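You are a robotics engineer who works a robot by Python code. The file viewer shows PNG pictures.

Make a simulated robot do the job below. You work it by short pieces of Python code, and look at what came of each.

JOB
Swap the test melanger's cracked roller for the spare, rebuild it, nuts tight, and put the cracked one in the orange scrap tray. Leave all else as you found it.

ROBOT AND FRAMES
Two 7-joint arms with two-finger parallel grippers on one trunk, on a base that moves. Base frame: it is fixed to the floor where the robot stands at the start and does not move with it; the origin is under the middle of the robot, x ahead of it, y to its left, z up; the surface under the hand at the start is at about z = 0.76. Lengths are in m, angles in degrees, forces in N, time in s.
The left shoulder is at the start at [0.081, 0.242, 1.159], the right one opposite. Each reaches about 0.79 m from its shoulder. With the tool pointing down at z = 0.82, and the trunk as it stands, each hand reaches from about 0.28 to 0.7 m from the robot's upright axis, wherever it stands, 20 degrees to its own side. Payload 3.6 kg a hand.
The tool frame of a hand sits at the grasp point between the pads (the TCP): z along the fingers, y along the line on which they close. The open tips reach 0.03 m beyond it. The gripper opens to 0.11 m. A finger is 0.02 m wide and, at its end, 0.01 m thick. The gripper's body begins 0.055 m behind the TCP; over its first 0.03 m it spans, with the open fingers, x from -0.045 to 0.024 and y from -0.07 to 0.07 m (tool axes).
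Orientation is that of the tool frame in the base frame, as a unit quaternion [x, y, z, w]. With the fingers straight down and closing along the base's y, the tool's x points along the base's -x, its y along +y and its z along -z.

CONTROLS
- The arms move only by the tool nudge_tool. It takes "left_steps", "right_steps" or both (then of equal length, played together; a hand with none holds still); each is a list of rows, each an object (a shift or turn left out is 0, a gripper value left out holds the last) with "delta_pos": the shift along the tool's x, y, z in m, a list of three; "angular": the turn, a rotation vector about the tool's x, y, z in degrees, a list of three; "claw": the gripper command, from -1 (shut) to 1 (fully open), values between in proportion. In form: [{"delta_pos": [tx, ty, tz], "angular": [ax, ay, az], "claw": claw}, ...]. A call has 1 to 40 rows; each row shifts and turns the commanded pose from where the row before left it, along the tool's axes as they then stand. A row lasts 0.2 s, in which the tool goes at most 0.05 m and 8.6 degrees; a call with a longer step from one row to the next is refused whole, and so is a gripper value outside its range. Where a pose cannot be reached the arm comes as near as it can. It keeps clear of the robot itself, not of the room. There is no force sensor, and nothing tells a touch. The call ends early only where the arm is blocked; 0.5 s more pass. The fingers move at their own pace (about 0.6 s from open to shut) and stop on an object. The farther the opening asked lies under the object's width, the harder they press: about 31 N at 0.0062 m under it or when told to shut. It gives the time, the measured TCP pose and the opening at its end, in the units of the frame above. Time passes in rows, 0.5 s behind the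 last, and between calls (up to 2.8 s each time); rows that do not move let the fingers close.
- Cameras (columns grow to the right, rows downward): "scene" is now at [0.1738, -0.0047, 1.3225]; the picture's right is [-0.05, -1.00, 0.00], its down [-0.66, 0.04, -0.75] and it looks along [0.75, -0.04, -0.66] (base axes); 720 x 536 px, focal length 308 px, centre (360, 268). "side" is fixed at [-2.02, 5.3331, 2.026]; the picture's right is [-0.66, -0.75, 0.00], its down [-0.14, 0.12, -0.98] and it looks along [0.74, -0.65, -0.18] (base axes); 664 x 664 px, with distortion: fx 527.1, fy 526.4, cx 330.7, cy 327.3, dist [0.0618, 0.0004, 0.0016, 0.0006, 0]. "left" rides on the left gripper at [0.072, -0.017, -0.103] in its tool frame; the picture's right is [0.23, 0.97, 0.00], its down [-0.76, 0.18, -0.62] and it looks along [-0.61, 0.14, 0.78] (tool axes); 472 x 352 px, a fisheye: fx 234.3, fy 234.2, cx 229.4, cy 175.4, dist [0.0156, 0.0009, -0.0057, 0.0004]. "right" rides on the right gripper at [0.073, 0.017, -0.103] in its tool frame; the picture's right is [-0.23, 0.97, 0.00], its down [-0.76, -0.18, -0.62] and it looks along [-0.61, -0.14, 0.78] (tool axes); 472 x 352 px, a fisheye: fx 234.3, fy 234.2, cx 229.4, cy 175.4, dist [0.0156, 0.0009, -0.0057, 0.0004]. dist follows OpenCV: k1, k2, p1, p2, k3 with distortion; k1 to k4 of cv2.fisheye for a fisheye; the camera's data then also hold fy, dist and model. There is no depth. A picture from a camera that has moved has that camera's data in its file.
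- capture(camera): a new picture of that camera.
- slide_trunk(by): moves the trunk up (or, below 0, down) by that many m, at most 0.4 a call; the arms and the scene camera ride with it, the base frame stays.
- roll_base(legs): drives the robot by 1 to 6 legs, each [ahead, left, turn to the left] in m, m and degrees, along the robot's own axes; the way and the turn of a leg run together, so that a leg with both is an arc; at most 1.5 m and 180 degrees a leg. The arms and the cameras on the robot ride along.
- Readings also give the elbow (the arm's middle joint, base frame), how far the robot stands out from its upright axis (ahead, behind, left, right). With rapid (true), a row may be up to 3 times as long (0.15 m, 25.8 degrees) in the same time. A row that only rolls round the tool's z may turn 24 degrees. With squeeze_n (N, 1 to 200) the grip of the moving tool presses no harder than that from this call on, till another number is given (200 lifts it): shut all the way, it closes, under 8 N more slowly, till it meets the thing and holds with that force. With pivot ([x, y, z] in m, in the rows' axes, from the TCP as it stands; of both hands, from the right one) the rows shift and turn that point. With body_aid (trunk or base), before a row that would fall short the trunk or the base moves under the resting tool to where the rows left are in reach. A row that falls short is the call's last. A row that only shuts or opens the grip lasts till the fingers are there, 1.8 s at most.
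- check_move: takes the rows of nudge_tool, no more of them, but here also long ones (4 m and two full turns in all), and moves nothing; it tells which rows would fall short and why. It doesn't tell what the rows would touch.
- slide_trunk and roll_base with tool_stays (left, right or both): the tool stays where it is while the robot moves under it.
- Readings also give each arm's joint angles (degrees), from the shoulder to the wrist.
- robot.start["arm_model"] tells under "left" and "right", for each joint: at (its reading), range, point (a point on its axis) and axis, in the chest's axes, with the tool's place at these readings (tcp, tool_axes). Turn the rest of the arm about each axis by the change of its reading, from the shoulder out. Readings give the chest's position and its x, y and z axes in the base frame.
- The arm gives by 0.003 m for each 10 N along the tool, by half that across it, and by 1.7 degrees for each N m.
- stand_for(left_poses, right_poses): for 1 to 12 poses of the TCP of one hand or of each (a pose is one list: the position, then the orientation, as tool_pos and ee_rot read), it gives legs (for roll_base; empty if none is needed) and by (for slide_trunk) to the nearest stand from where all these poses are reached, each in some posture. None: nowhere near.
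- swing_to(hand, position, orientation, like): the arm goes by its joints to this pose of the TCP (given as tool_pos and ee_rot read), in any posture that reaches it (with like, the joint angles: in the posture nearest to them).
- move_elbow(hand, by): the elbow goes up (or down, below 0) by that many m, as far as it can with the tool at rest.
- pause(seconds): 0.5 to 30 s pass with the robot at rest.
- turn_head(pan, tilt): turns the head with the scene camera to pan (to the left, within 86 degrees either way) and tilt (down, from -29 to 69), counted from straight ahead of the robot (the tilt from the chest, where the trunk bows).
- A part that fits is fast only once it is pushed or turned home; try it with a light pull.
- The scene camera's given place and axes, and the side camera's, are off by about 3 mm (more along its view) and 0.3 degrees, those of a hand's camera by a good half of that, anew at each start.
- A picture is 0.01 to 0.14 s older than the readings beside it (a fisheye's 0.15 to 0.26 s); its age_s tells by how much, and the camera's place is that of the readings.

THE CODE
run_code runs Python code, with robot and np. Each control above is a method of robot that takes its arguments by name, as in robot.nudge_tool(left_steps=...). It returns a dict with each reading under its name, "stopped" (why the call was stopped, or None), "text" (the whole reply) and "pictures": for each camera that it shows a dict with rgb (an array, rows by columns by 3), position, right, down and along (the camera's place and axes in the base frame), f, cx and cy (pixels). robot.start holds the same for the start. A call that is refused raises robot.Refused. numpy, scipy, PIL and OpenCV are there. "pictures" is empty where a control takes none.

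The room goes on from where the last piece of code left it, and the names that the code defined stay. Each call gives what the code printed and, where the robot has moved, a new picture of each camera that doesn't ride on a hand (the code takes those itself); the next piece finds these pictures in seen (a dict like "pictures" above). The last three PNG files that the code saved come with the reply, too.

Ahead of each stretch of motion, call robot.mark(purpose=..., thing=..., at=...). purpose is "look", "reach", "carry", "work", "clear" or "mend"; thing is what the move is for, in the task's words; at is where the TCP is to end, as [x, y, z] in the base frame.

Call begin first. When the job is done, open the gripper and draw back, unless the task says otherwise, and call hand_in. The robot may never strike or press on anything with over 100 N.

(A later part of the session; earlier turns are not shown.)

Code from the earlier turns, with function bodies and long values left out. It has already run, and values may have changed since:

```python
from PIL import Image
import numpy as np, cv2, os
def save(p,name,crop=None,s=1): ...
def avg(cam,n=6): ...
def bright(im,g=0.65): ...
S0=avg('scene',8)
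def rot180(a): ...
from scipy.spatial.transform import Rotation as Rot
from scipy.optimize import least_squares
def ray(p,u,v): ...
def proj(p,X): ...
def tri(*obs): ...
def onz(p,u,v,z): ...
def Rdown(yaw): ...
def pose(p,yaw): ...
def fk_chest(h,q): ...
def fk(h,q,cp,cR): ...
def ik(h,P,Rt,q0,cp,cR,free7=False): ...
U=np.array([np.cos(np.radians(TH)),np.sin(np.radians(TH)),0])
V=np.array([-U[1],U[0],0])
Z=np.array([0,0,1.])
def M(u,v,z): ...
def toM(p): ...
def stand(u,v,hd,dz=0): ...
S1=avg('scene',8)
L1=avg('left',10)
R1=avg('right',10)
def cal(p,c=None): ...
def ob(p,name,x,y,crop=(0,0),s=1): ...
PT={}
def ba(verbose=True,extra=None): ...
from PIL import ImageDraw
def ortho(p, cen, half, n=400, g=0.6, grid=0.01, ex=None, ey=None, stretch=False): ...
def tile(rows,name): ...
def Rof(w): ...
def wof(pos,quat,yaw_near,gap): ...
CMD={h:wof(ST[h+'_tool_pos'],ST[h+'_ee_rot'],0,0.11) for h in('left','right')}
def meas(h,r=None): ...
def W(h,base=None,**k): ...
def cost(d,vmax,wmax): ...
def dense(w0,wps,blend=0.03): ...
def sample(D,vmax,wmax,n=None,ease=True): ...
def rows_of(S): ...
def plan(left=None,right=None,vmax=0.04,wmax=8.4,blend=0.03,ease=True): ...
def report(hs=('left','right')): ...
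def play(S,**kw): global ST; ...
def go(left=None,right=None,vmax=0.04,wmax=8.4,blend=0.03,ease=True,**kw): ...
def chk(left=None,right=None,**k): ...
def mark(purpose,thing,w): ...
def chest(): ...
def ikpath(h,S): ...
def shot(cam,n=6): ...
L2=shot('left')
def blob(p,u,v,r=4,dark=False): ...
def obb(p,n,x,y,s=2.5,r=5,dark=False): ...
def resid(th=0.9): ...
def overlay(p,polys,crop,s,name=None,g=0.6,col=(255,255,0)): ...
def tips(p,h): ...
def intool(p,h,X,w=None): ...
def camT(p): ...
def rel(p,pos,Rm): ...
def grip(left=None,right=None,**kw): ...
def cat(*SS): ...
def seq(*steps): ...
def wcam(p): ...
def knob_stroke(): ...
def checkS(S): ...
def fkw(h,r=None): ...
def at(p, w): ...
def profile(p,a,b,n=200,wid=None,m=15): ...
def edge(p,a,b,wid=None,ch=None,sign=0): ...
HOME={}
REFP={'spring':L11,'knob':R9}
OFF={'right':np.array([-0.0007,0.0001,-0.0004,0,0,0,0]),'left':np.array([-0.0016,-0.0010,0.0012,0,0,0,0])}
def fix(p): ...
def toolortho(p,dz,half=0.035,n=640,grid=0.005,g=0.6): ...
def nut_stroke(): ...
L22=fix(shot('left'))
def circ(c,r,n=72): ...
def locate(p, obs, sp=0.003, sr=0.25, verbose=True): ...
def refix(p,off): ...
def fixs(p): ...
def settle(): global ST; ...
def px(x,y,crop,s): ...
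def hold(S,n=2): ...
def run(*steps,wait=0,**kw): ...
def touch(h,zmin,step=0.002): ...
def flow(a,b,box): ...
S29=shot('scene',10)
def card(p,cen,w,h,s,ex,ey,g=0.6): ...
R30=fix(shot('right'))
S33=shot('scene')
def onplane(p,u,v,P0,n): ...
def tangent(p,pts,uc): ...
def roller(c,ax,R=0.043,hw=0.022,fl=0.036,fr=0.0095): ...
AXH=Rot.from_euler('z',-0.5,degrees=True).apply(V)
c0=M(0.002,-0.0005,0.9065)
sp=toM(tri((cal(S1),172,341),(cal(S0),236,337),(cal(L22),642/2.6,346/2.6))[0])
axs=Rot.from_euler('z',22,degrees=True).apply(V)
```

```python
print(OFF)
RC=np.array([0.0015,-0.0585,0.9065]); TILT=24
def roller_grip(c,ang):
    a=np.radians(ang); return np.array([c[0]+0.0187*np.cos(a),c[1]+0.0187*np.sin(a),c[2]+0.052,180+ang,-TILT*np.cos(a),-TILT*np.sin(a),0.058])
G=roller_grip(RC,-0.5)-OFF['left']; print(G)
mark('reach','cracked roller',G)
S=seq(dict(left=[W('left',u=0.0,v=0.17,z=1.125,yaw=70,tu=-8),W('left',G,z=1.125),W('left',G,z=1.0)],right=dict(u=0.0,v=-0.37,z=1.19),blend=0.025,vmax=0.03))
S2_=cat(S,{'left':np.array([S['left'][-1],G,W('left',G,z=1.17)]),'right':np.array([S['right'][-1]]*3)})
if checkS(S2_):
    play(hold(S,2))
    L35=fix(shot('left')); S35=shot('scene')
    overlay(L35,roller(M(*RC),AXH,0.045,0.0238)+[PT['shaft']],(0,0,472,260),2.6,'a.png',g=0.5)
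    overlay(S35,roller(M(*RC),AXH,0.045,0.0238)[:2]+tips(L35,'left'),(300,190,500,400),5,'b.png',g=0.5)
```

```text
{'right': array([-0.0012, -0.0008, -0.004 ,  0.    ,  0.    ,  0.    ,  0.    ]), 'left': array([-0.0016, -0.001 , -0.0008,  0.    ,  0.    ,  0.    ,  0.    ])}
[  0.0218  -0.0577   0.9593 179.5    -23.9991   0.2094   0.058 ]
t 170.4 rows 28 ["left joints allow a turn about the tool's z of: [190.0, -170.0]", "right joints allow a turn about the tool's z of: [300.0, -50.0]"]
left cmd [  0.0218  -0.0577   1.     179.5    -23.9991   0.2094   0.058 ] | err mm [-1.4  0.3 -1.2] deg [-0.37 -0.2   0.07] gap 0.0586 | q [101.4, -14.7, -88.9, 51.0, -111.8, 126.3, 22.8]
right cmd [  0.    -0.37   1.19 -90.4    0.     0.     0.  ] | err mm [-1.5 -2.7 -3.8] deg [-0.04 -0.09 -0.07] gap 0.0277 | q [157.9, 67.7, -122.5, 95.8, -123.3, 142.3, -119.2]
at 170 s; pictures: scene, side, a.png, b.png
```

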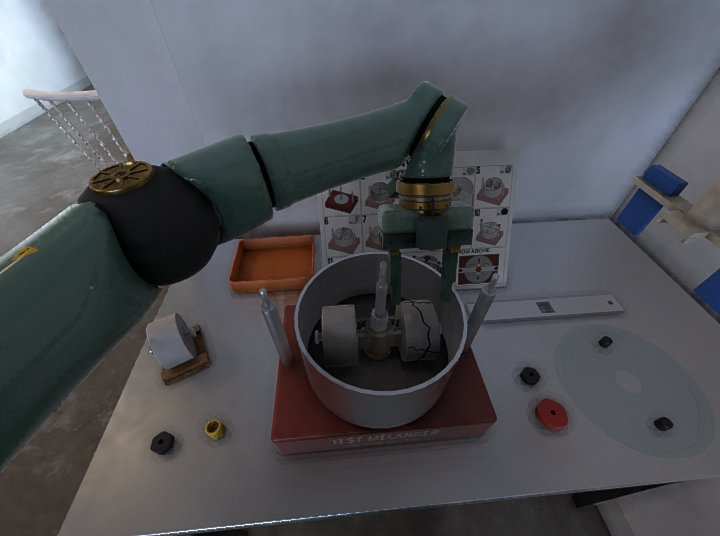

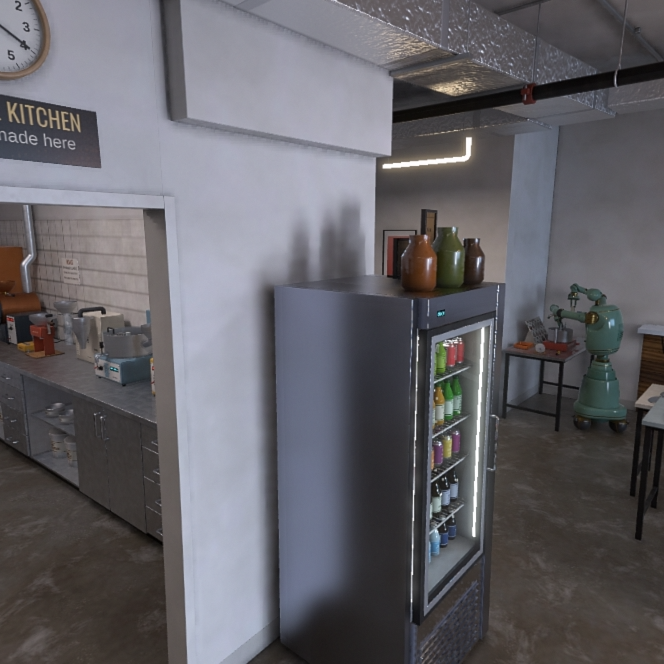

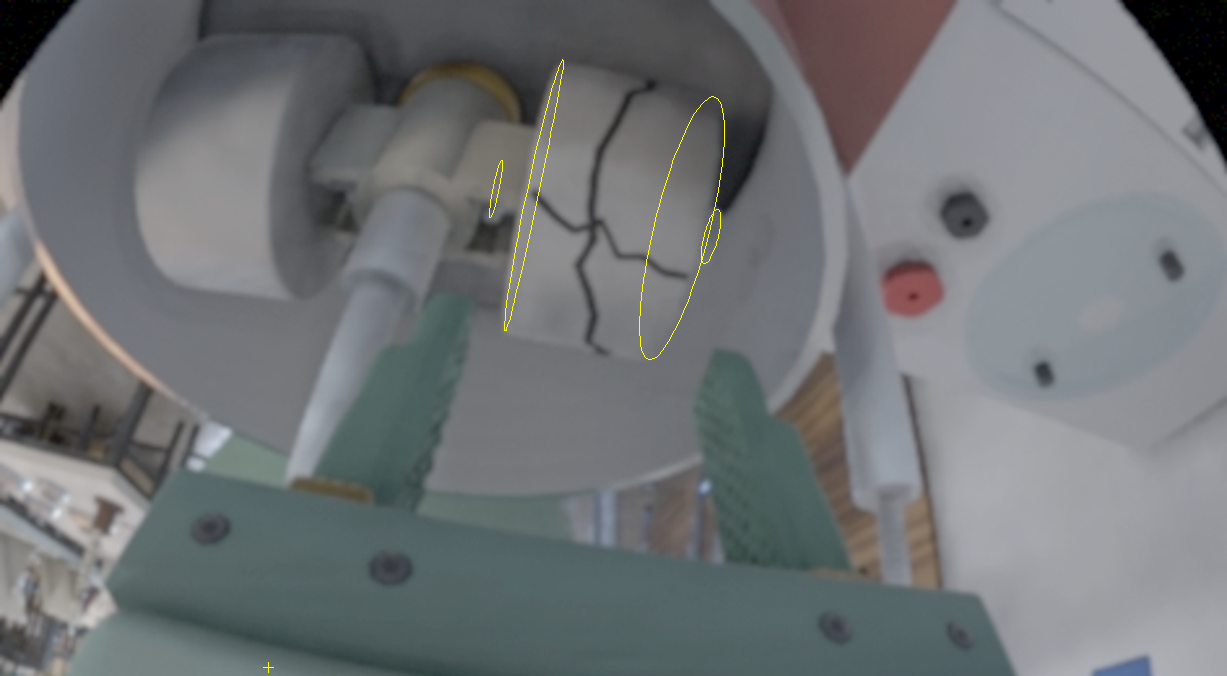

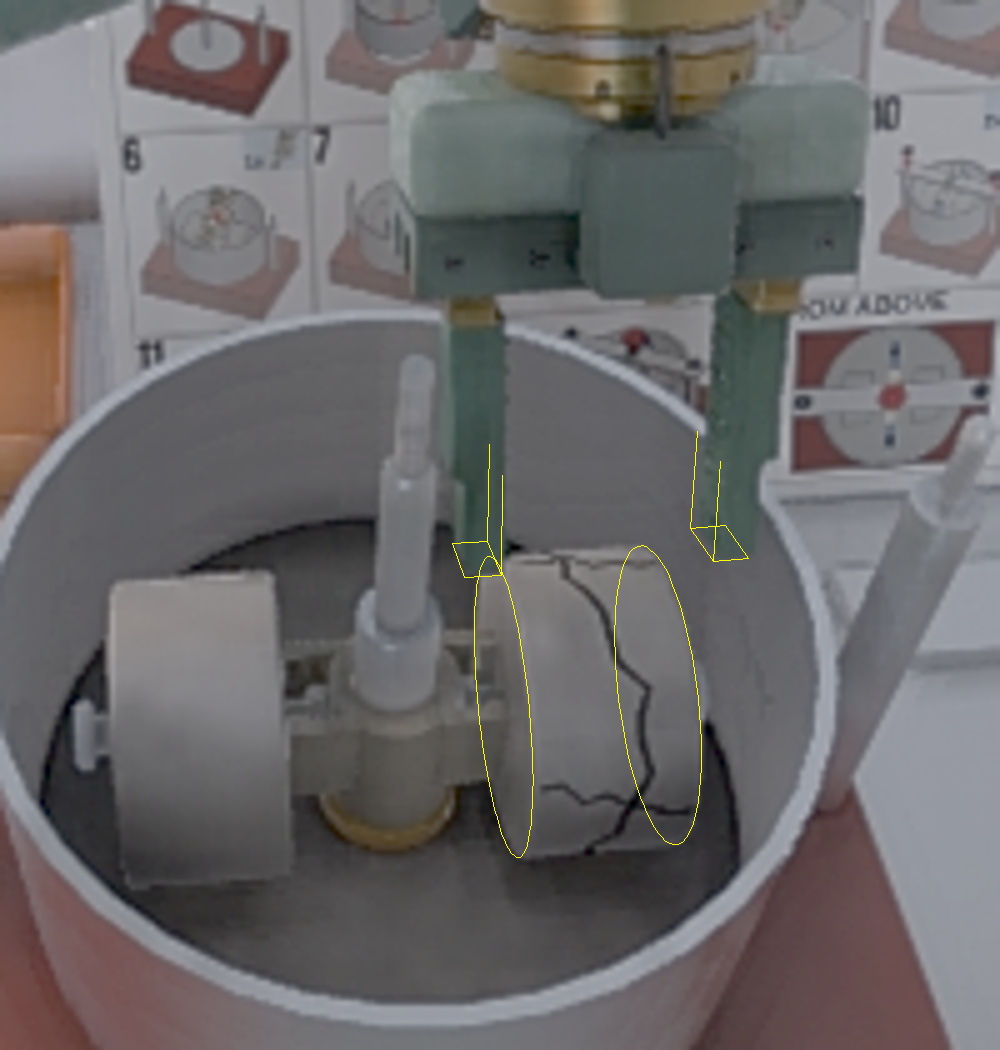

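```python
REFP['roller_above']=L35; REFP['roller_above_scene']=S35
run(dict(left=G,vmax=0.012),wait=2)
L36=fix(shot('left')); S36=shot('scene')
e=meas('left')-CMD['left']; assert abs(e[2])<0.004
play(hold(seq(('grip',{'left':0})),2))
L37=fix(shot('left')); S37=shot('scene'); HOME['roller']=CMD['left'].copy()
tile([[overlay(p,roller(M(*RC),AXH,0.045,0.0238)[:2],(110,20,330,200),3,g=0.5) for p in (L36,L37)],[overlay(p,[],(350,250,460,340),6,g=0.5) for p in (S36,S37)]],'a.png')
print(flow(L36,L37,(30,20,110,110)),flow(L36,L37,(215,50,265,110)),flow(L36,L37,(345,90,400,140)))
```

```text
t 171.8 rows 7 ["left joints allow a turn about the tool's z of: [190.0, -160.0]"]
left cmd [  0.0218  -0.0577   0.9593 179.5    -23.9991   0.2094   0.058 ] | err mm [-2.1 -0.5 -0.4] deg [-0.37 -0.2   0.07] gap 0.0586 | q [96.9, -14.7, -90.2, 51.1, -112.7, 122.1, 24.3]
t 172.8 rows 3 ["left joints allow a turn about the tool's z of: [190.0, -160.0]"]
left cmd [  0.0218  -0.0577   0.9593 179.5    -23.9991   0.2094   0.    ] | err mm [-2.4 -0.9  0. ] deg [-0.02 -0.21 -0.12] gap 0.0479 | q [96.9, -14.7, -90.1, 51.1, -112.7, 122.0, 24.8]
(array([ 0.65, -1.67]), 0.999) (array([ 1.52, -1.02]), 0.997) (array([-0.34,  0.17]), 1.0)
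at 173 s; pictures: scene, side, a.png
```

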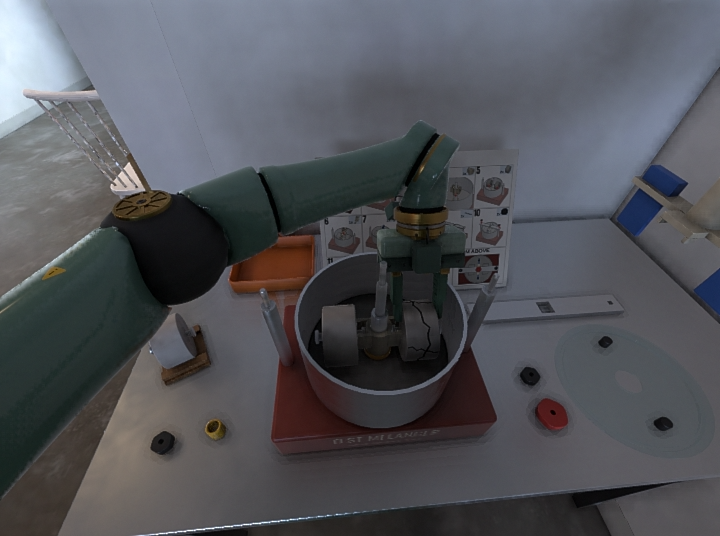

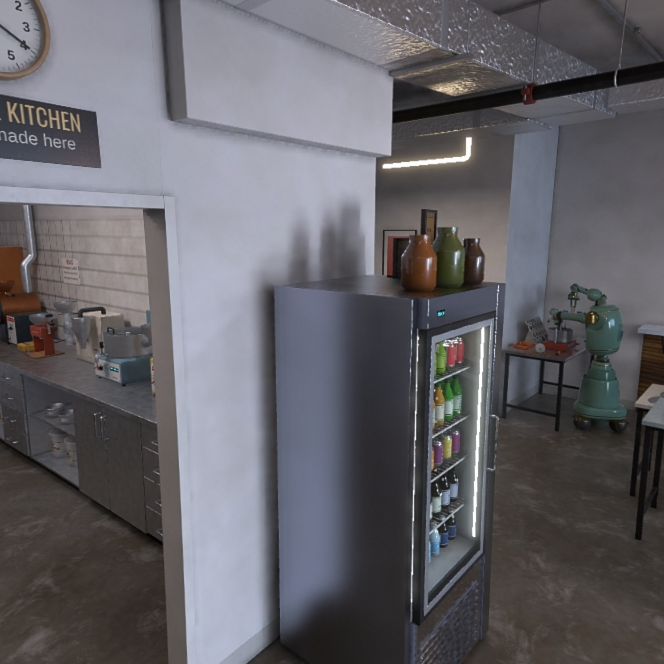

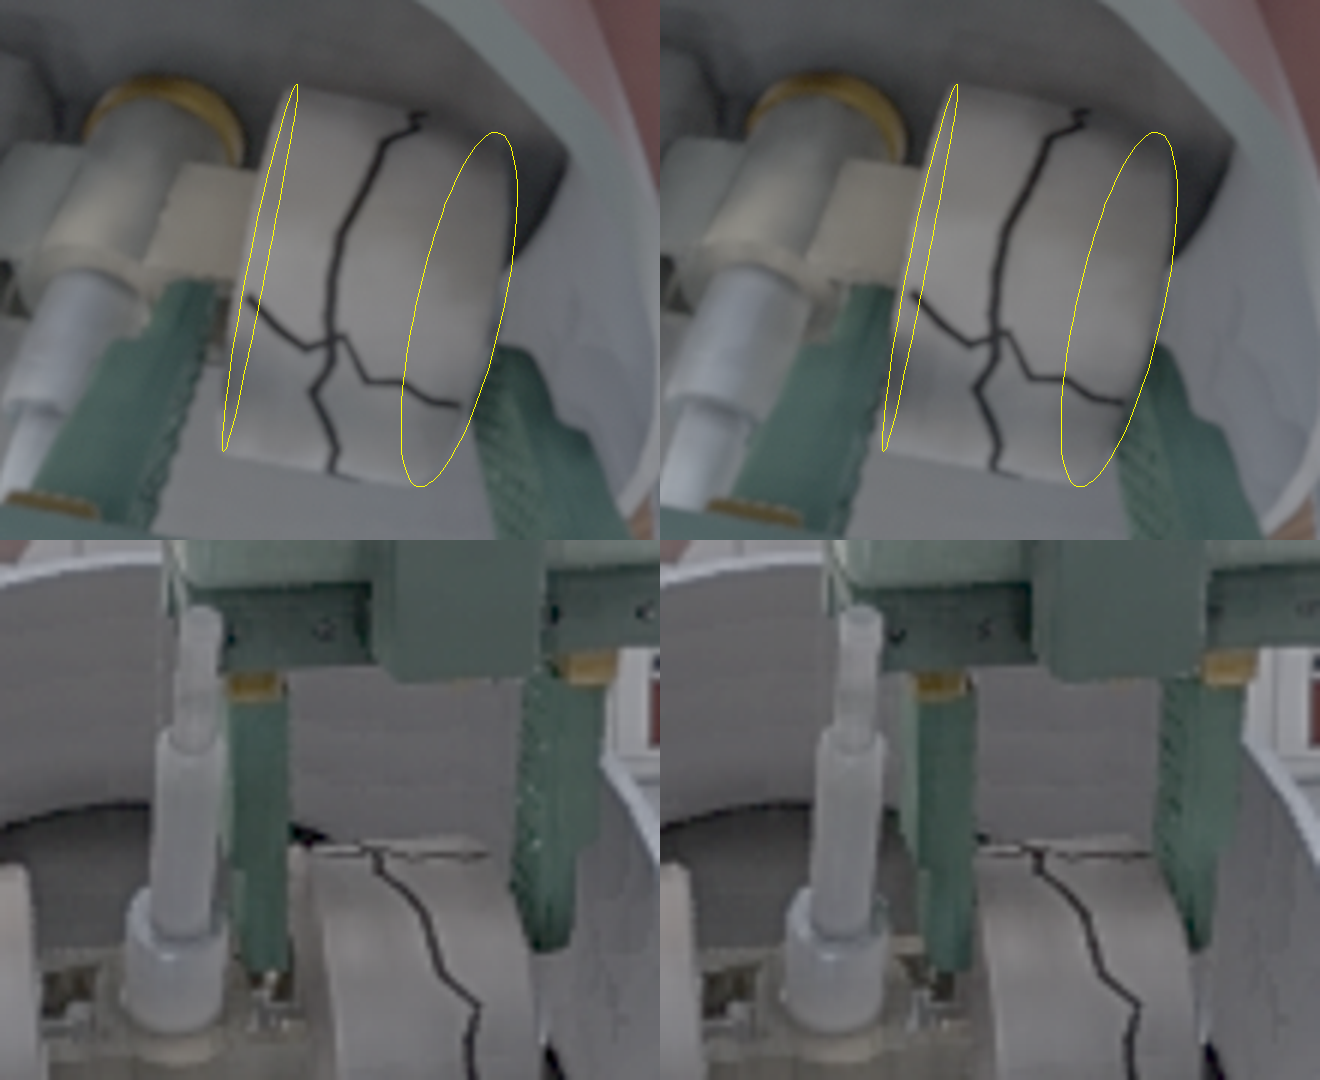

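```python
REFP['roller_home']=L37; REFP['roller_home_scene']=S37; REFP['roller_open']=L36
mark('carry','cracked roller to the orange scrap tray',[0.28,0.207,0.86])
run(dict(left=dict(dz=0.032),vmax=0.008),wait=2)
L38=fix(shot('left')); S38=shot('scene'); REFP['roller_up']=L38; REFP['roller_up_scene']=S38
overlay(L38,[],(90,0,330,200),5,'a.png',g=0.5); overlay(S38,[],(340,260,460,370),9,'b.png',g=0.5)
print(flow(L37,L38,(215,50,265,150)))
```

```text
t 175.2 rows 8 ["left joints allow a turn about the tool's z of: [190.0, -160.0]"]
left cmd [  0.0218  -0.0577   0.9913 179.5    -23.9991   0.2094   0.    ] | err mm [-0.9 -1.3 -2.7] deg [-0.03  0.05 -0.02] gap 0.0479 | q [100.6, -14.3, -89.3, 52.0, -111.4, 124.6, 24.4]
(array([ 0.02, -0.21]), 0.957)
at 175 s; pictures: scene, side, a.png, b.png
```

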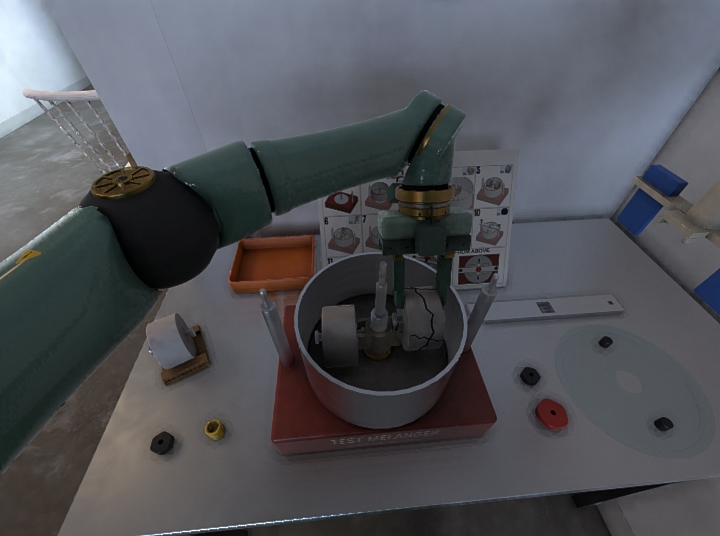

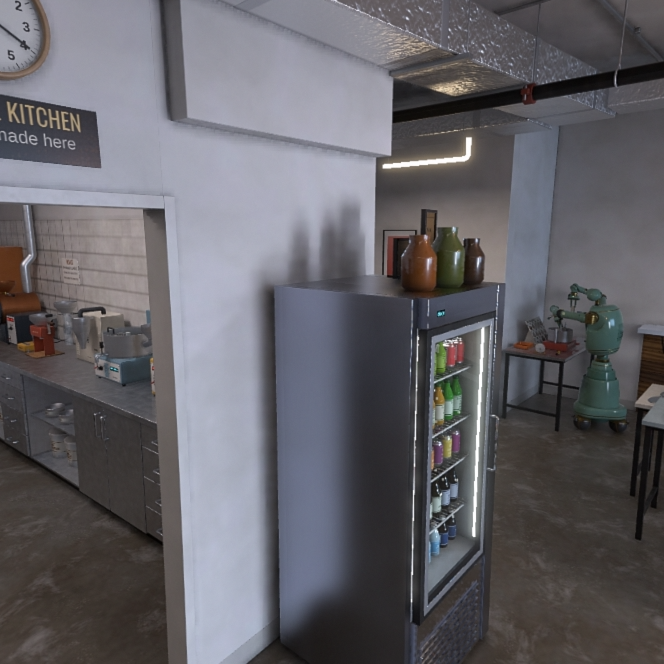

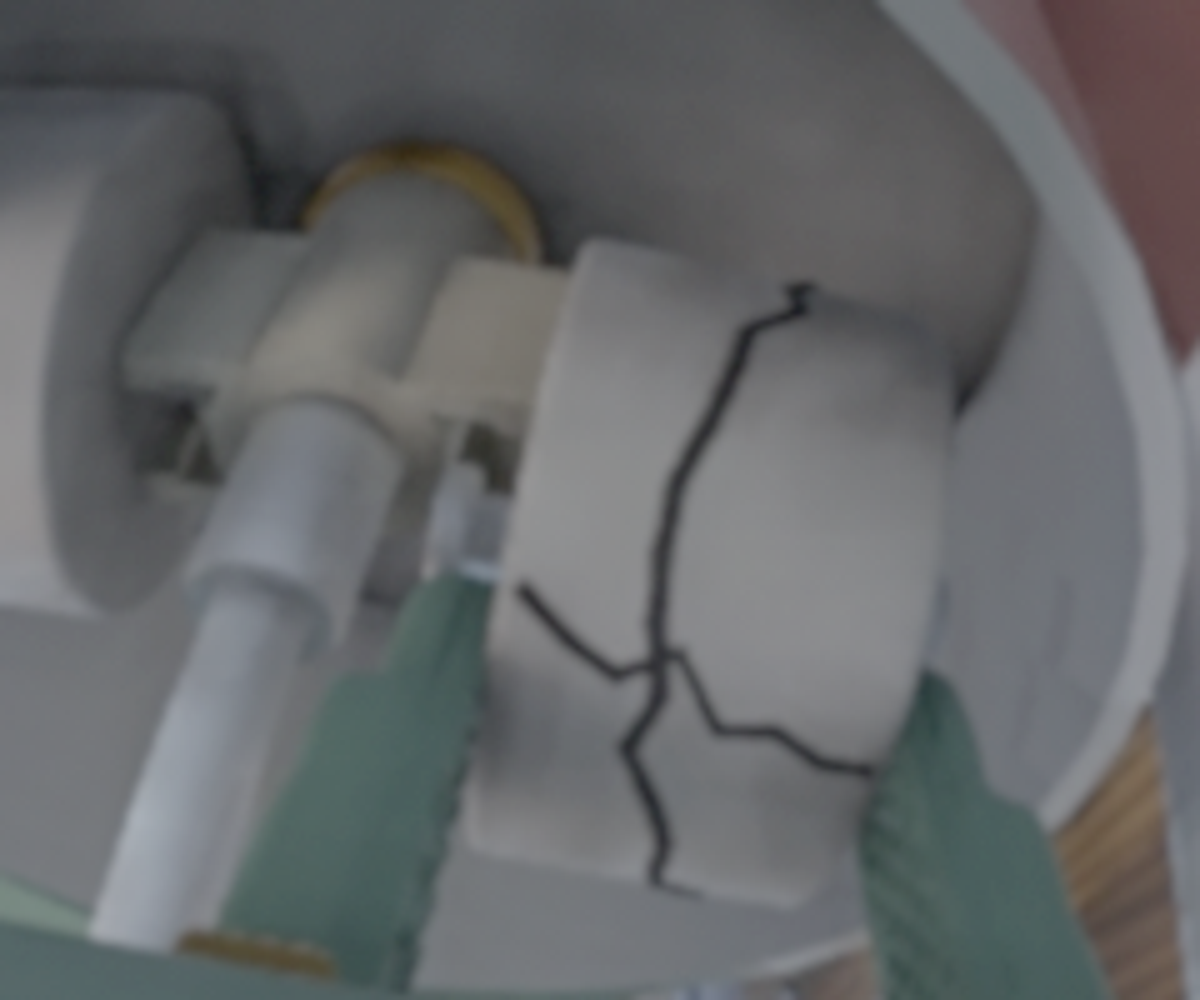

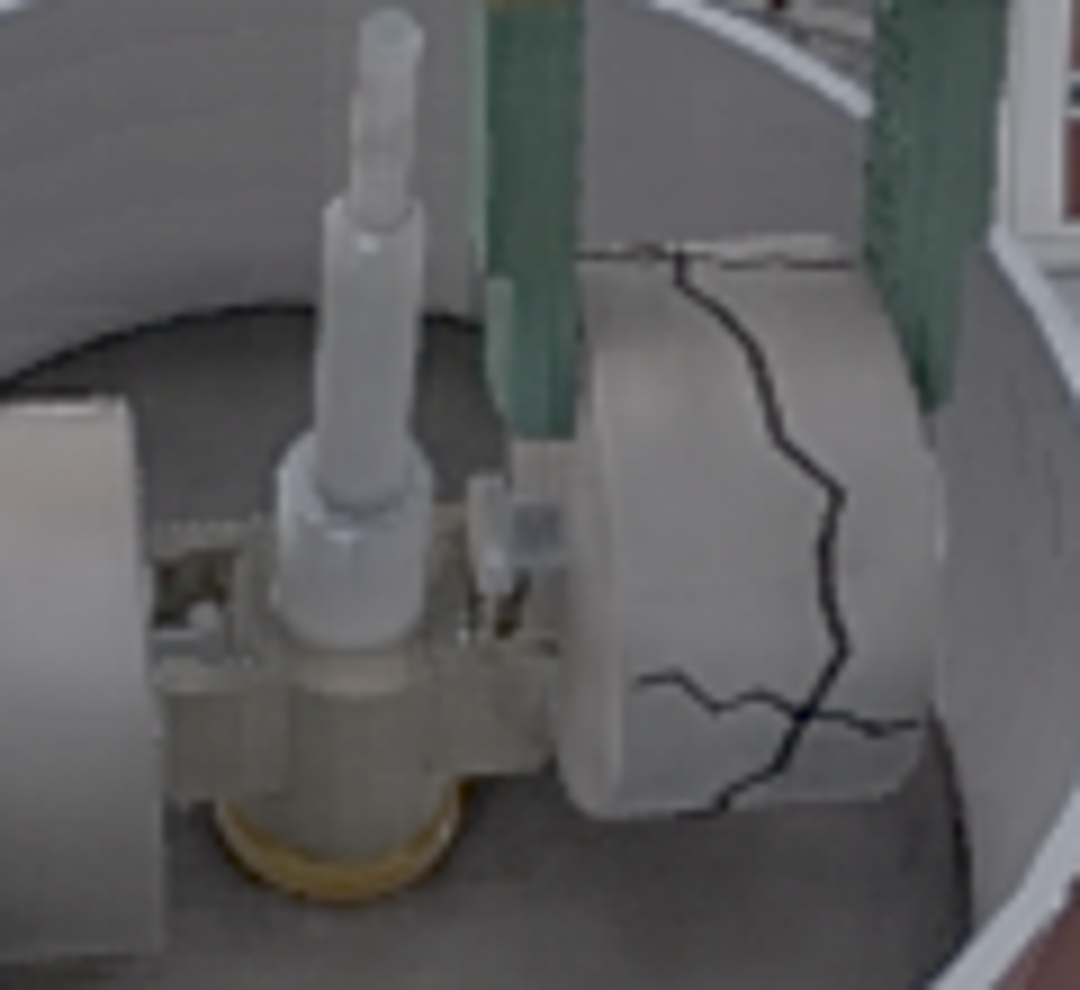

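```python
print('card top left',toM(tri((cal(S1),316,158.5),(cal(S0),347,167))[0]))
run(dict(left=[dict(z=1.19),dict(u=0.09,v=0.20,z=1.185,tu=0,tv=0,yaw=180),dict(u=0.255,v=0.21,z=0.98,tu=20),dict(u=0.269,z=0.878)],blend=0.03,vmax=0.03),wait=2)
L39=fix(shot('left')); S39=shot('scene')
print(flow(L38,L39,(215,60,265,150)))
overlay(L39,[],(0,0,472,260),2.6,'a.png'); overlay(S39,[],(200,170,360,320),6,'b.png')
```

```text
card top left [0.3416 0.0839 1.0225]
t 182.3 rows 31 ["left joints allow a turn about the tool's z of: [200.0, -160.0]"]
left cmd [  0.269   0.21    0.878 180.     20.      0.      0.   ] | err mm [-2.8 -2.1 -1.1] deg [ 0.23 -0.48 -0.03] gap 0.0479 | q [87.5, 16.7, -86.5, 54.3, -135.2, 80.2, 18.5]
(array([ 0.15, -0.8 ]), 0.762)
at 182 s; pictures: scene, side, a.png, b.png
```

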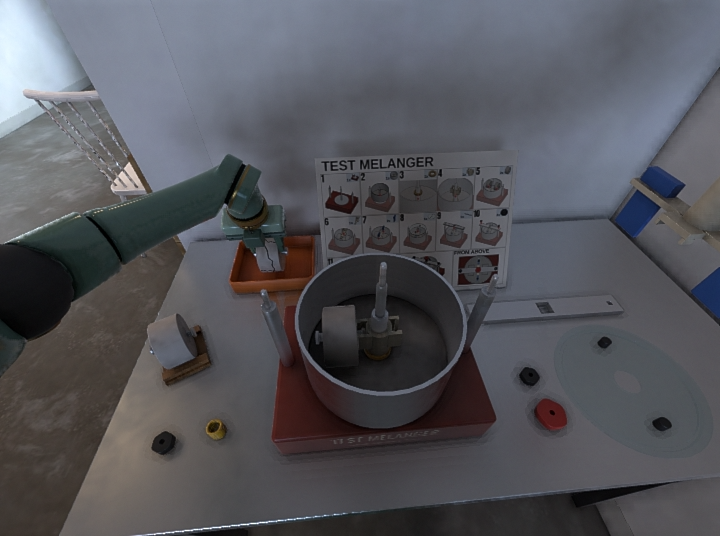

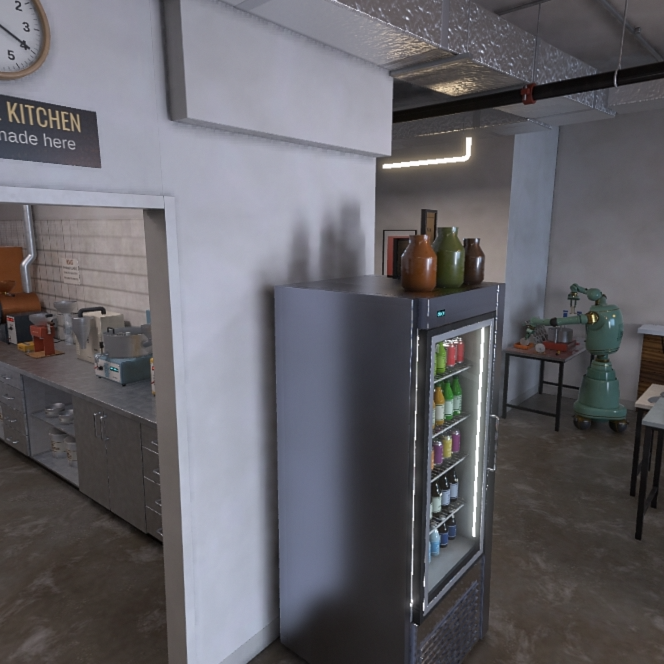

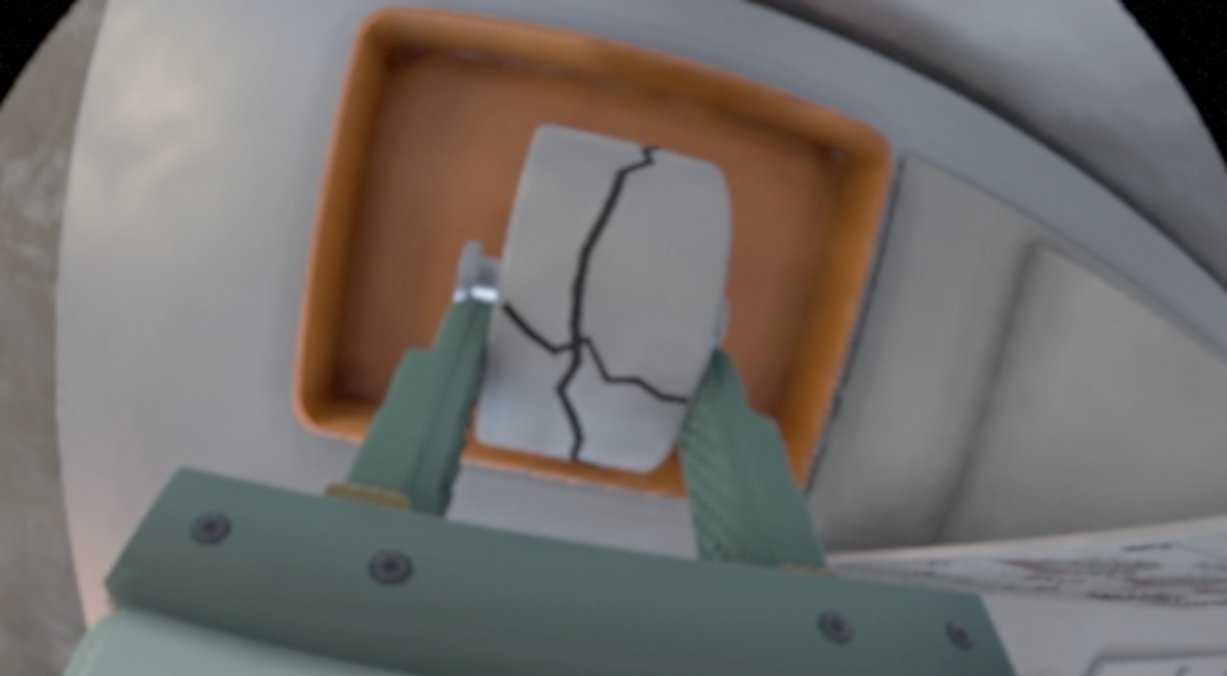

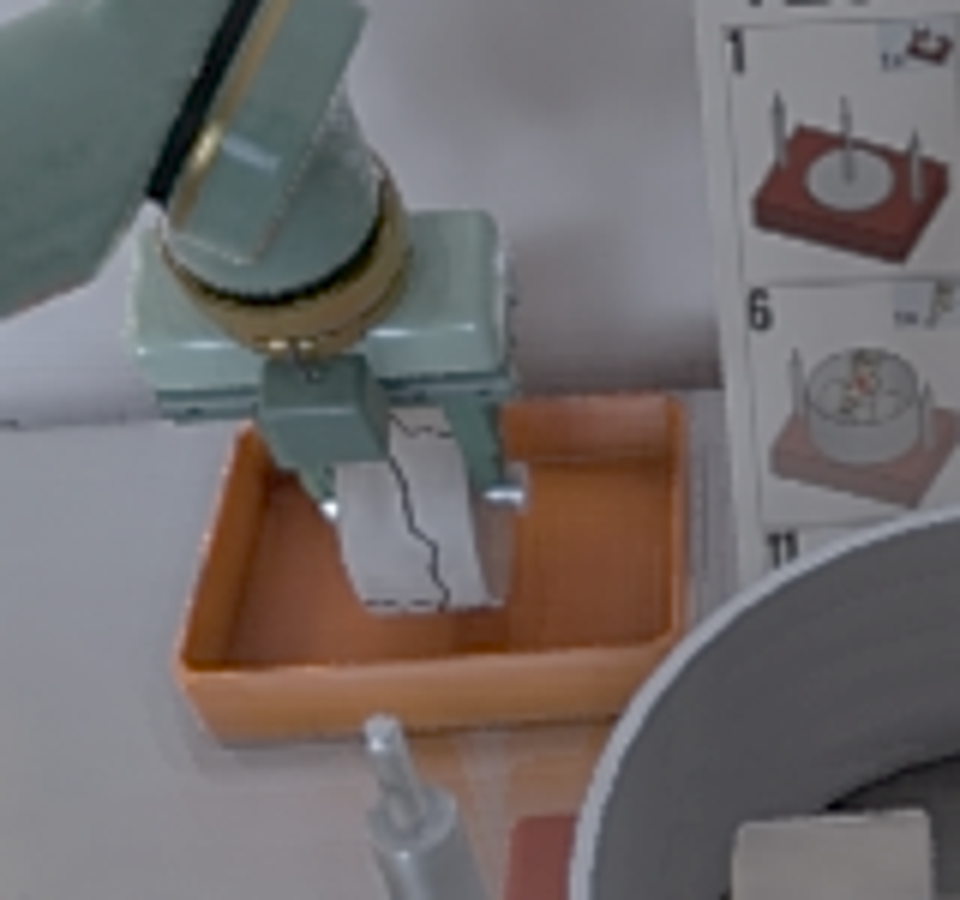

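```python
run(dict(left=dict(u=0.274,z=0.8585),vmax=0.007),wait=1)
L40=fix(shot('left'))
for p in (L39,L40): print(toM(edge(p,M(0.30,0.315,0.798),M(0.30,0.29,0.798),0.02*U,ch=(1,0,-1),sign=1)),toM(edge(p,M(0.30,0.10,0.798),M(0.30,0.125,0.798),0.02*U,ch=(1,0,-1),sign=1)))
```

```text
t 183.3 rows 4 ["left joints allow a turn about the tool's z of: [190.0, -160.0]"]
left cmd [  0.274    0.21     0.8585 180.      20.       0.       0.    ] | err mm [-2.7 -0.1  1.7] deg [ 0.35 -0.25  0.09] gap 0.0479 | q [85.9, 14.8, -86.2, 50.0, -134.8, 77.7, 17.4]
[0.3    0.3041 0.798 ] [0.3    0.1133 0.798 ]
[0.3    0.3024 0.798 ] [0.3    0.1157 0.798 ]
at 183 s; pictures: scene, side
```

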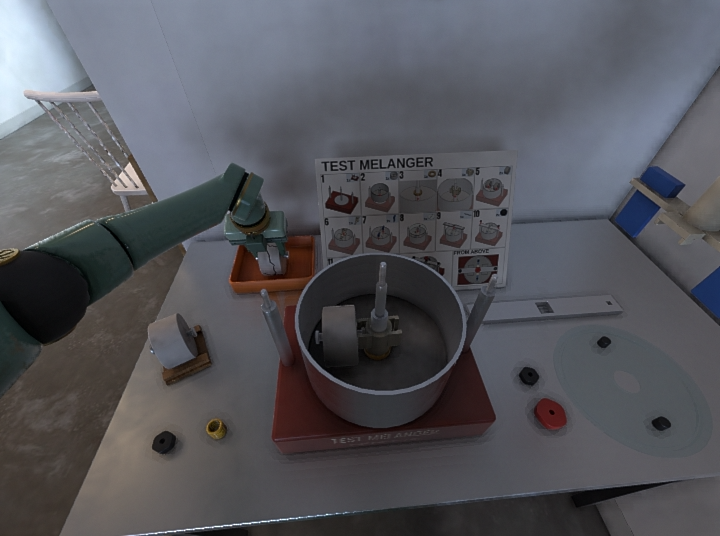

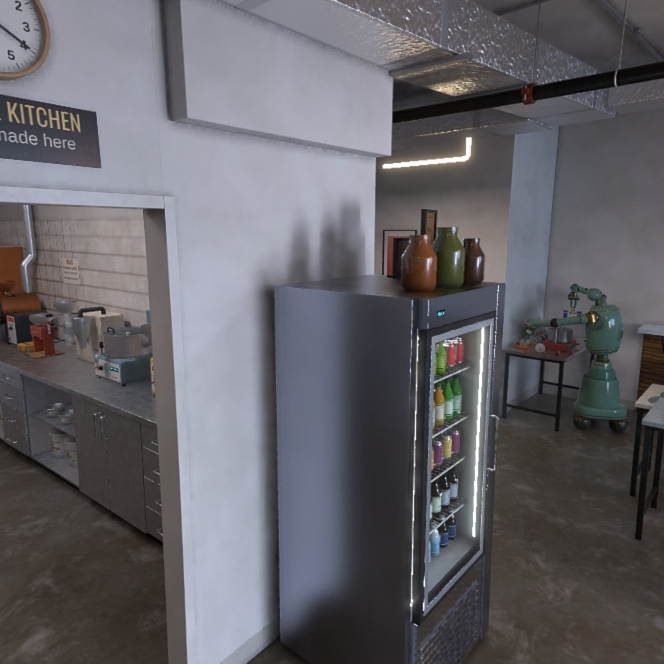

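```python
REFP['roller_held']=L39
play(seq(dict(left=dict(z=0.861)),('grip',{'left':0.075})))
SP=np.array([0.079,0.366,0.812]); SA=22.5
G2=roller_grip(SP,SA)-OFF['left']; G2[6]=0.072
mark('reach','spare roller',G2)
run(dict(left=[dict(u=0.26,z=0.94),W('left',G2,z=0.96),W('left',G2,z=0.905)],blend=0.03,vmax=0.03),wait=2)
L41=fix(shot('left')); S41=shot('scene')
def axv(a): return Rot.from_euler('z',a,degrees=True).apply(V)
overlay(L41,roller(M(*SP),axv(SA),0.045,0.024,0.037),(130,0,350,170),5.5,'a.png'); overlay(S41,roller(M(*SP),axv(SA),0.045,0.024,0.037),(110,200,330,400),5,'b.png')
```

```text
t 184.6 rows 2 ["left joints allow a turn about the tool's z of: [190.0, -160.0]"]
left cmd [  0.274   0.21    0.861 180.     20.      0.      0.075] | err mm [-1.4 -1.2 -1.5] deg [ 0.24  0.1  -0.07] gap 0.0747 | q [85.8, 14.8, -86.1, 49.8, -135.0, 77.2, 17.6]
Traceback (most recent call last):
  File "code65", line 7, in <module>
    run(dict(left=[dict(u=0.26,z=0.94),W('left',G2,z=0.96),W('left',G2,z=0.905)],blend=0.03,vmax=0.03),wait=2)
    ~~~^^^^^^^^^^^^^^^^^^^^^^^^^^^^^^^^^^^^^^^^^^^^^^^^^^^^^^^^^^^^^^^^^^^^^^^^^^^^^^^^^^^^^^^^^^^^^^^^^^^^^^^
  File "code49", line 7, in run
    S=seq(*steps)
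  File "code18", line 18, in seq
    for k in s[h]: b=W(h,b,**k); l.append(b)
                     ~^^^^^^^^^
TypeError: W() argument after ** must be a mapping, not numpy.ndarray
at 185 s; pictures: scene, side
```

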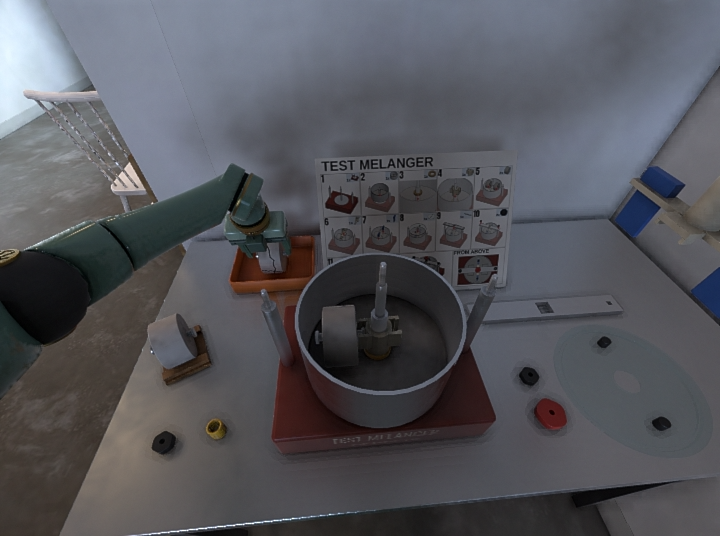

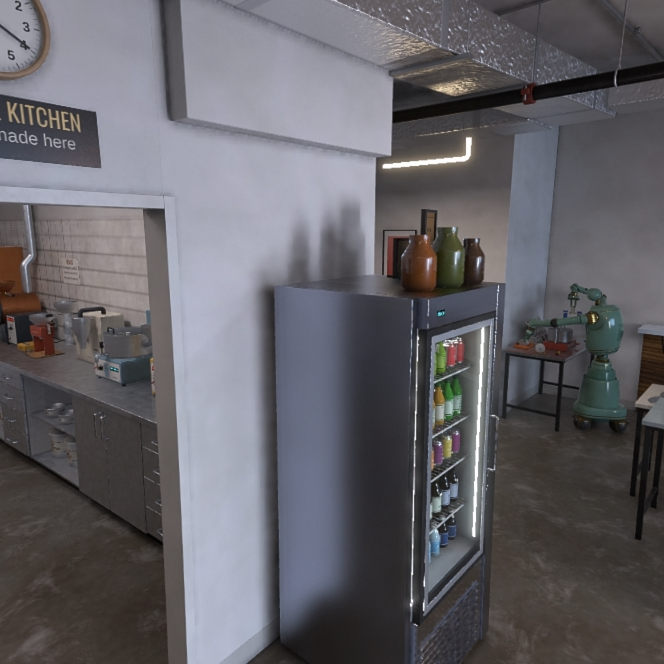

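```python
run(dict(left=[W('left',u=0.26,z=0.94),W('left',G2,z=0.96),W('left',G2,z=0.905)],blend=0.03,vmax=0.03),wait=2)
L41=fix(shot('left')); S41=shot('scene')
def axv(a): return Rot.from_euler('z',a,degrees=True).apply(V)
overlay(L41,roller(M(*SP),axv(SA),0.045,0.024,0.037),(130,0,350,170),5.5,'a.png'); overlay(S41,roller(M(*SP),axv(SA),0.045,0.024,0.037),(110,200,330,400),5,'b.png')
```

```text
t 188.0 rows 15 ["left joints allow a turn about the tool's z of: [180.0, -180.0]"]
left cmd [  0.0979   0.3742   0.905  202.5    -22.1731  -9.1844   0.072 ] | err mm [-2.6 -0.5 -2.3] deg [ 0.09  0.03 -0.15] gap 0.0727 | q [92.5, 45.1, -92.7, 70.5, -115.1, 119.6, 7.2]
at 188 s; pictures: scene, side, a.png, b.png
```

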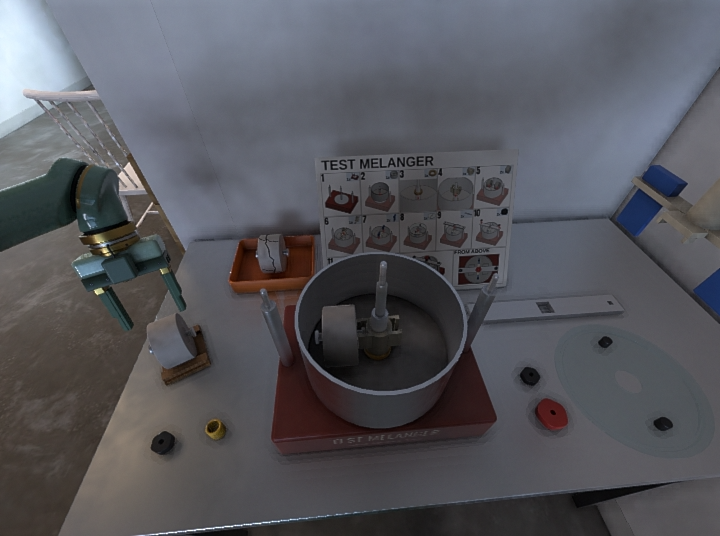

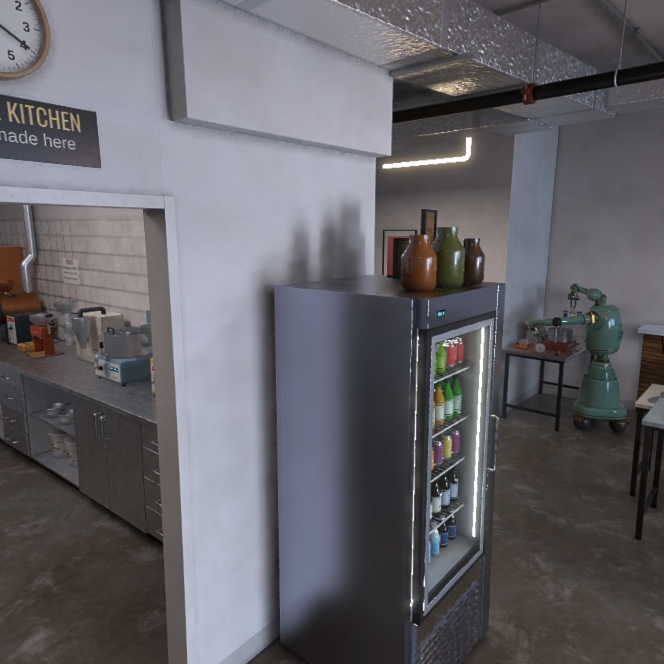

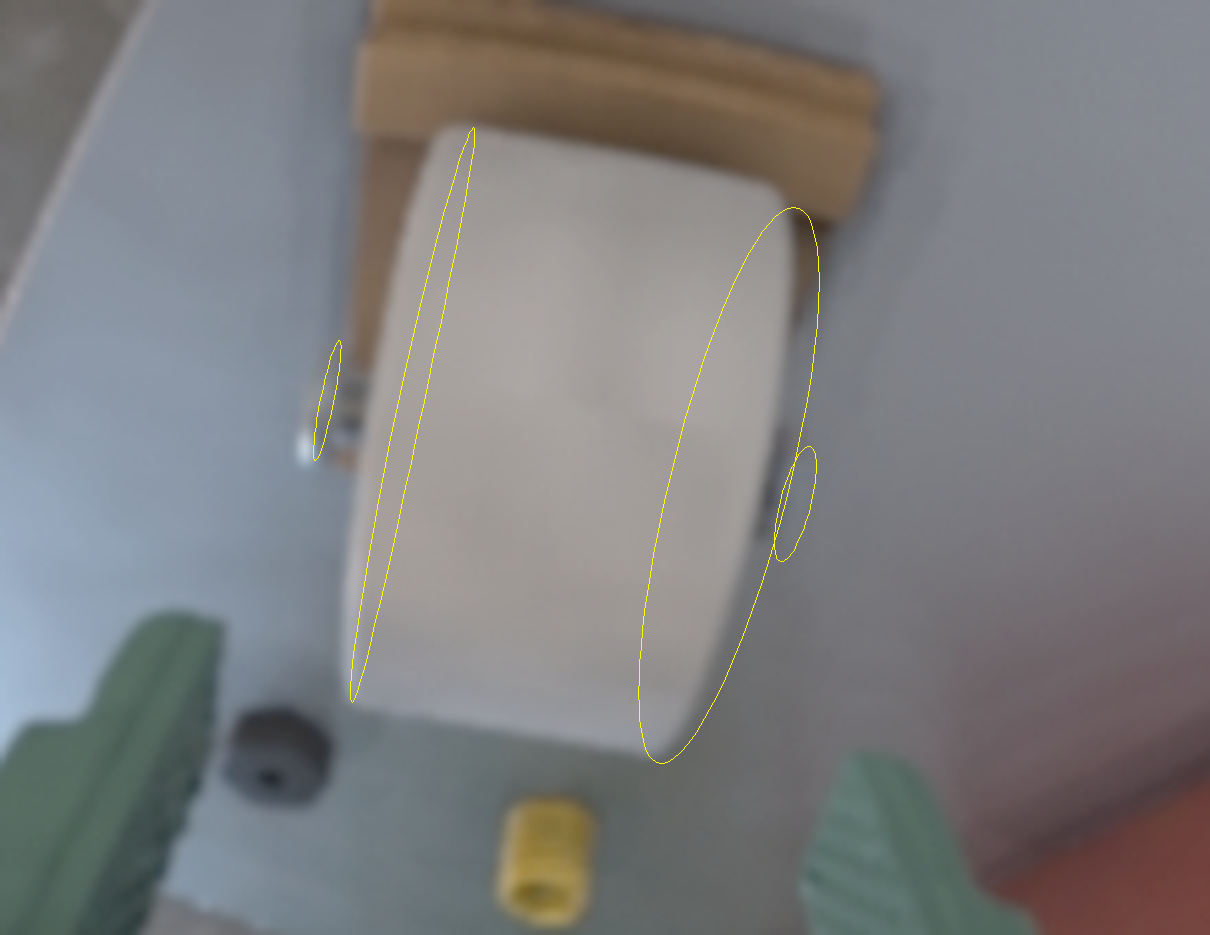

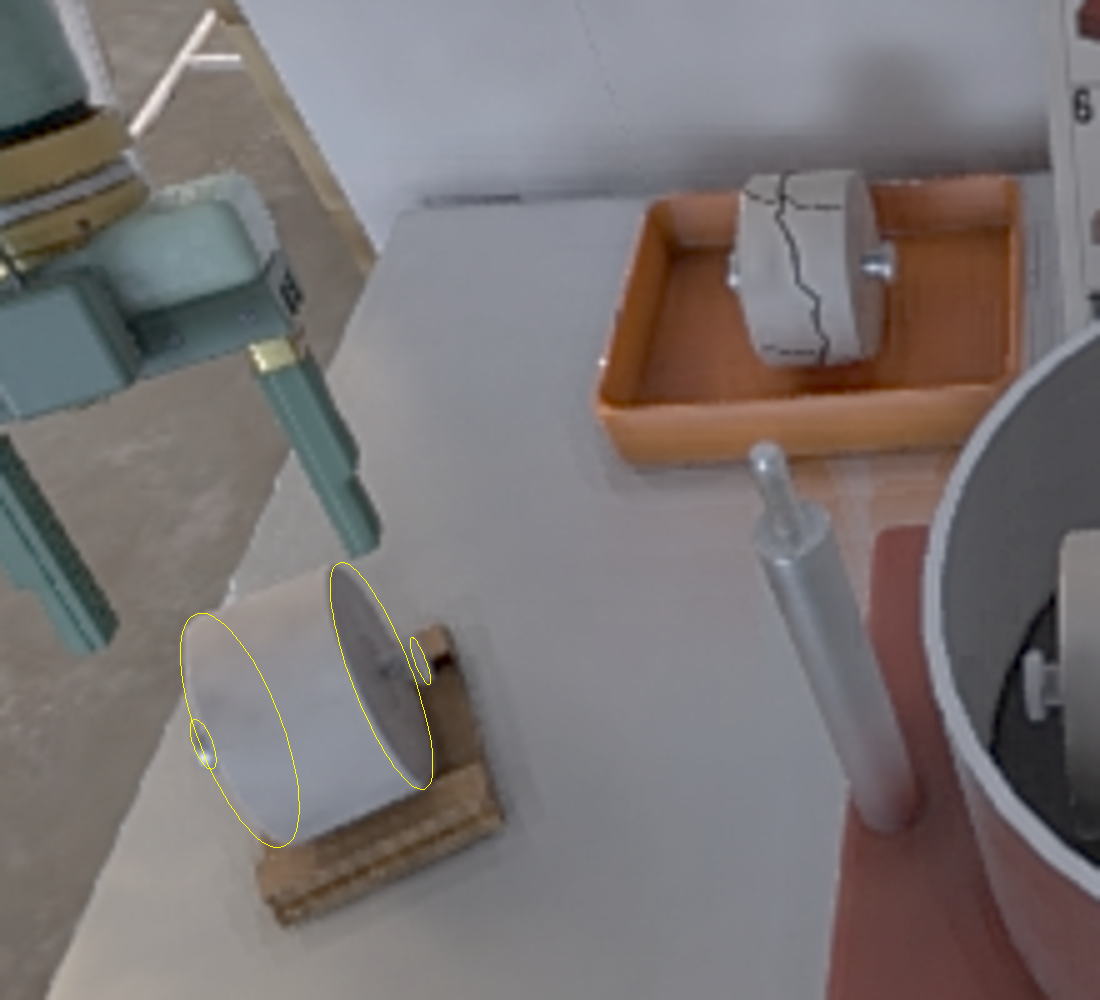

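```python
from scipy.spatial import ConvexHull
from scipy.ndimage import map_coordinates, gaussian_filter, gaussian_filter1d
def hull(q,c,ax,R=0.045,hw=0.024,ch=0.002):
    ax=ax/np.linalg.norm(ax); e=np.cross(ax,Z); e/=np.linalg.norm(e); t=np.linspace(0,2*np.pi,91)[:-1,None]; ring=np.cos(t)*e+np.sin(t)*np.cross(e,ax)
    P=np.vstack([c+s*ax+r*ring for s,r in[(hw,R-ch),(-hw,R-ch)]+[(s,R) for s in np.linspace(-hw+ch,hw-ch,7)]])
    return ConvexHull(proj(q,P))
def edgepts(p,H,skip=(),rng=5,n=90):
    P=H.points[H.vertices]; P=np.vstack([P,P[:1]]); s=np.r_[0,np.cumsum(np.linalg.norm(np.diff(P,axis=0),axis=1))]
    out=[]; img=gaussian_filter(p['rgb'].astype(float),(0.6,0.6,0))
    for t in np.linspace(0,s[-1],n,endpoint=False):
        x=np.array([np.interp(t,s,P[:,k]) for k in(0,1)])
        if any(b[0]<x[0]<b[2] and b[1]<x[1]<b[3] for b in skip): continue
        nrm=H.equations[np.argmax(H.equations[:,:2]@x+H.equations[:,2]),:2]; tg=np.array([-nrm[1],nrm[0]])
        d=np.linspace(-rng,rng,81); pr=0
        for o in(-1.5,0,1.5):
            X=x+o*tg+d[:,None]*nrm-.5; pr=pr+np.array([map_coordinates(img[...,c],[X[:,1],X[:,0]],order=1) for c in range(3)]).T/3
        g=np.linalg.norm(gaussian_filter1d(pr,4,axis=0,order=1),axis=1)/(d[1]-d[0]); i=np.argmax(g)
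        if 4<i<76 and g[i]>3: out.append(x+d[i]*nrm)
    return np.array(out)
def fitroller(p,c,ang,skip=(),name=None,fixR=True,free_tilt=False):
    q=cal(p); x=np.r_[c,ang,0.]
    def mk(x): return hull(q,M(*x[:3]),axv(x[3])+np.radians(x[4])*Z)
    for rng in(7,4,3):
        E=edgepts(p,mk(x),skip,rng)
        def f(y):
            H=mk(y); return np.r_[(E@H.equations[:,:2].T+H.equations[:,2]).max(1),y[4]*(0.3 if free_tilt else 30)]
        s=least_squares(f,x,x_scale=[1e-3]*3+[1,1],loss='cauchy',f_scale=0.4,diff_step=None); x=s.x
    print('fit',x.round(4),'n',len(E),'med res',np.median(np.abs(s.fun)).round(2))
    im=Image.fromarray(bright(p)).crop((150,0,330,200)).resize((630,700),Image.BICUBIC); d=ImageDraw.Draw(im)
    H=mk(x); P=(H.points[H.vertices]-[150,0])*3.5; d.line([tuple(a) for a in np.vstack([P,P[:1]])],fill=(255,255,0))
    for a in (E-[150,0])*3.5: d.ellipse([a[0]-2,a[1]-2,a[0]+2,a[1]+2],fill=(255,0,0))
    return x,np.array(im)
x35,i1=fitroller(L35,RC,-0.5); x41,i2=fitroller(L41,SP,SA,skip=[(180,62,203,90),(262,75,285,102)])
w=L39['cmd']['left']+OFF['left']; SKH=[(170,90,200,165),(260,110,300,170)]
x39,i3=fitroller(L39,[w[0]+0.0227,w[1],w[2]-0.0504],0,skip=SKH)
print('cracked in tool',intool(L39,'left',M(*x39[:3]),w),'at home',intool(L37,'left',M(*x35[:3]),L37['cmd']['left']+OFF['left']))
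tile([[i1,i2,i3]],'a.png')
```

```text
fit [ 0.0011 -0.0577  0.9074 -0.2326  0.0002] n 80 med res 0.22
fit [ 0.0796  0.3687  0.8129 25.2724 -0.0001] n 76 med res 0.09
fit [ 0.2904  0.2097  0.8277  0.0306 -0.0003] n 57 med res 0.07
cracked in tool [ 0.0047 -0.0007  0.0544] at home [ 0.0034 -0.0008  0.0544]
at 188 s; pictures: a.png
```

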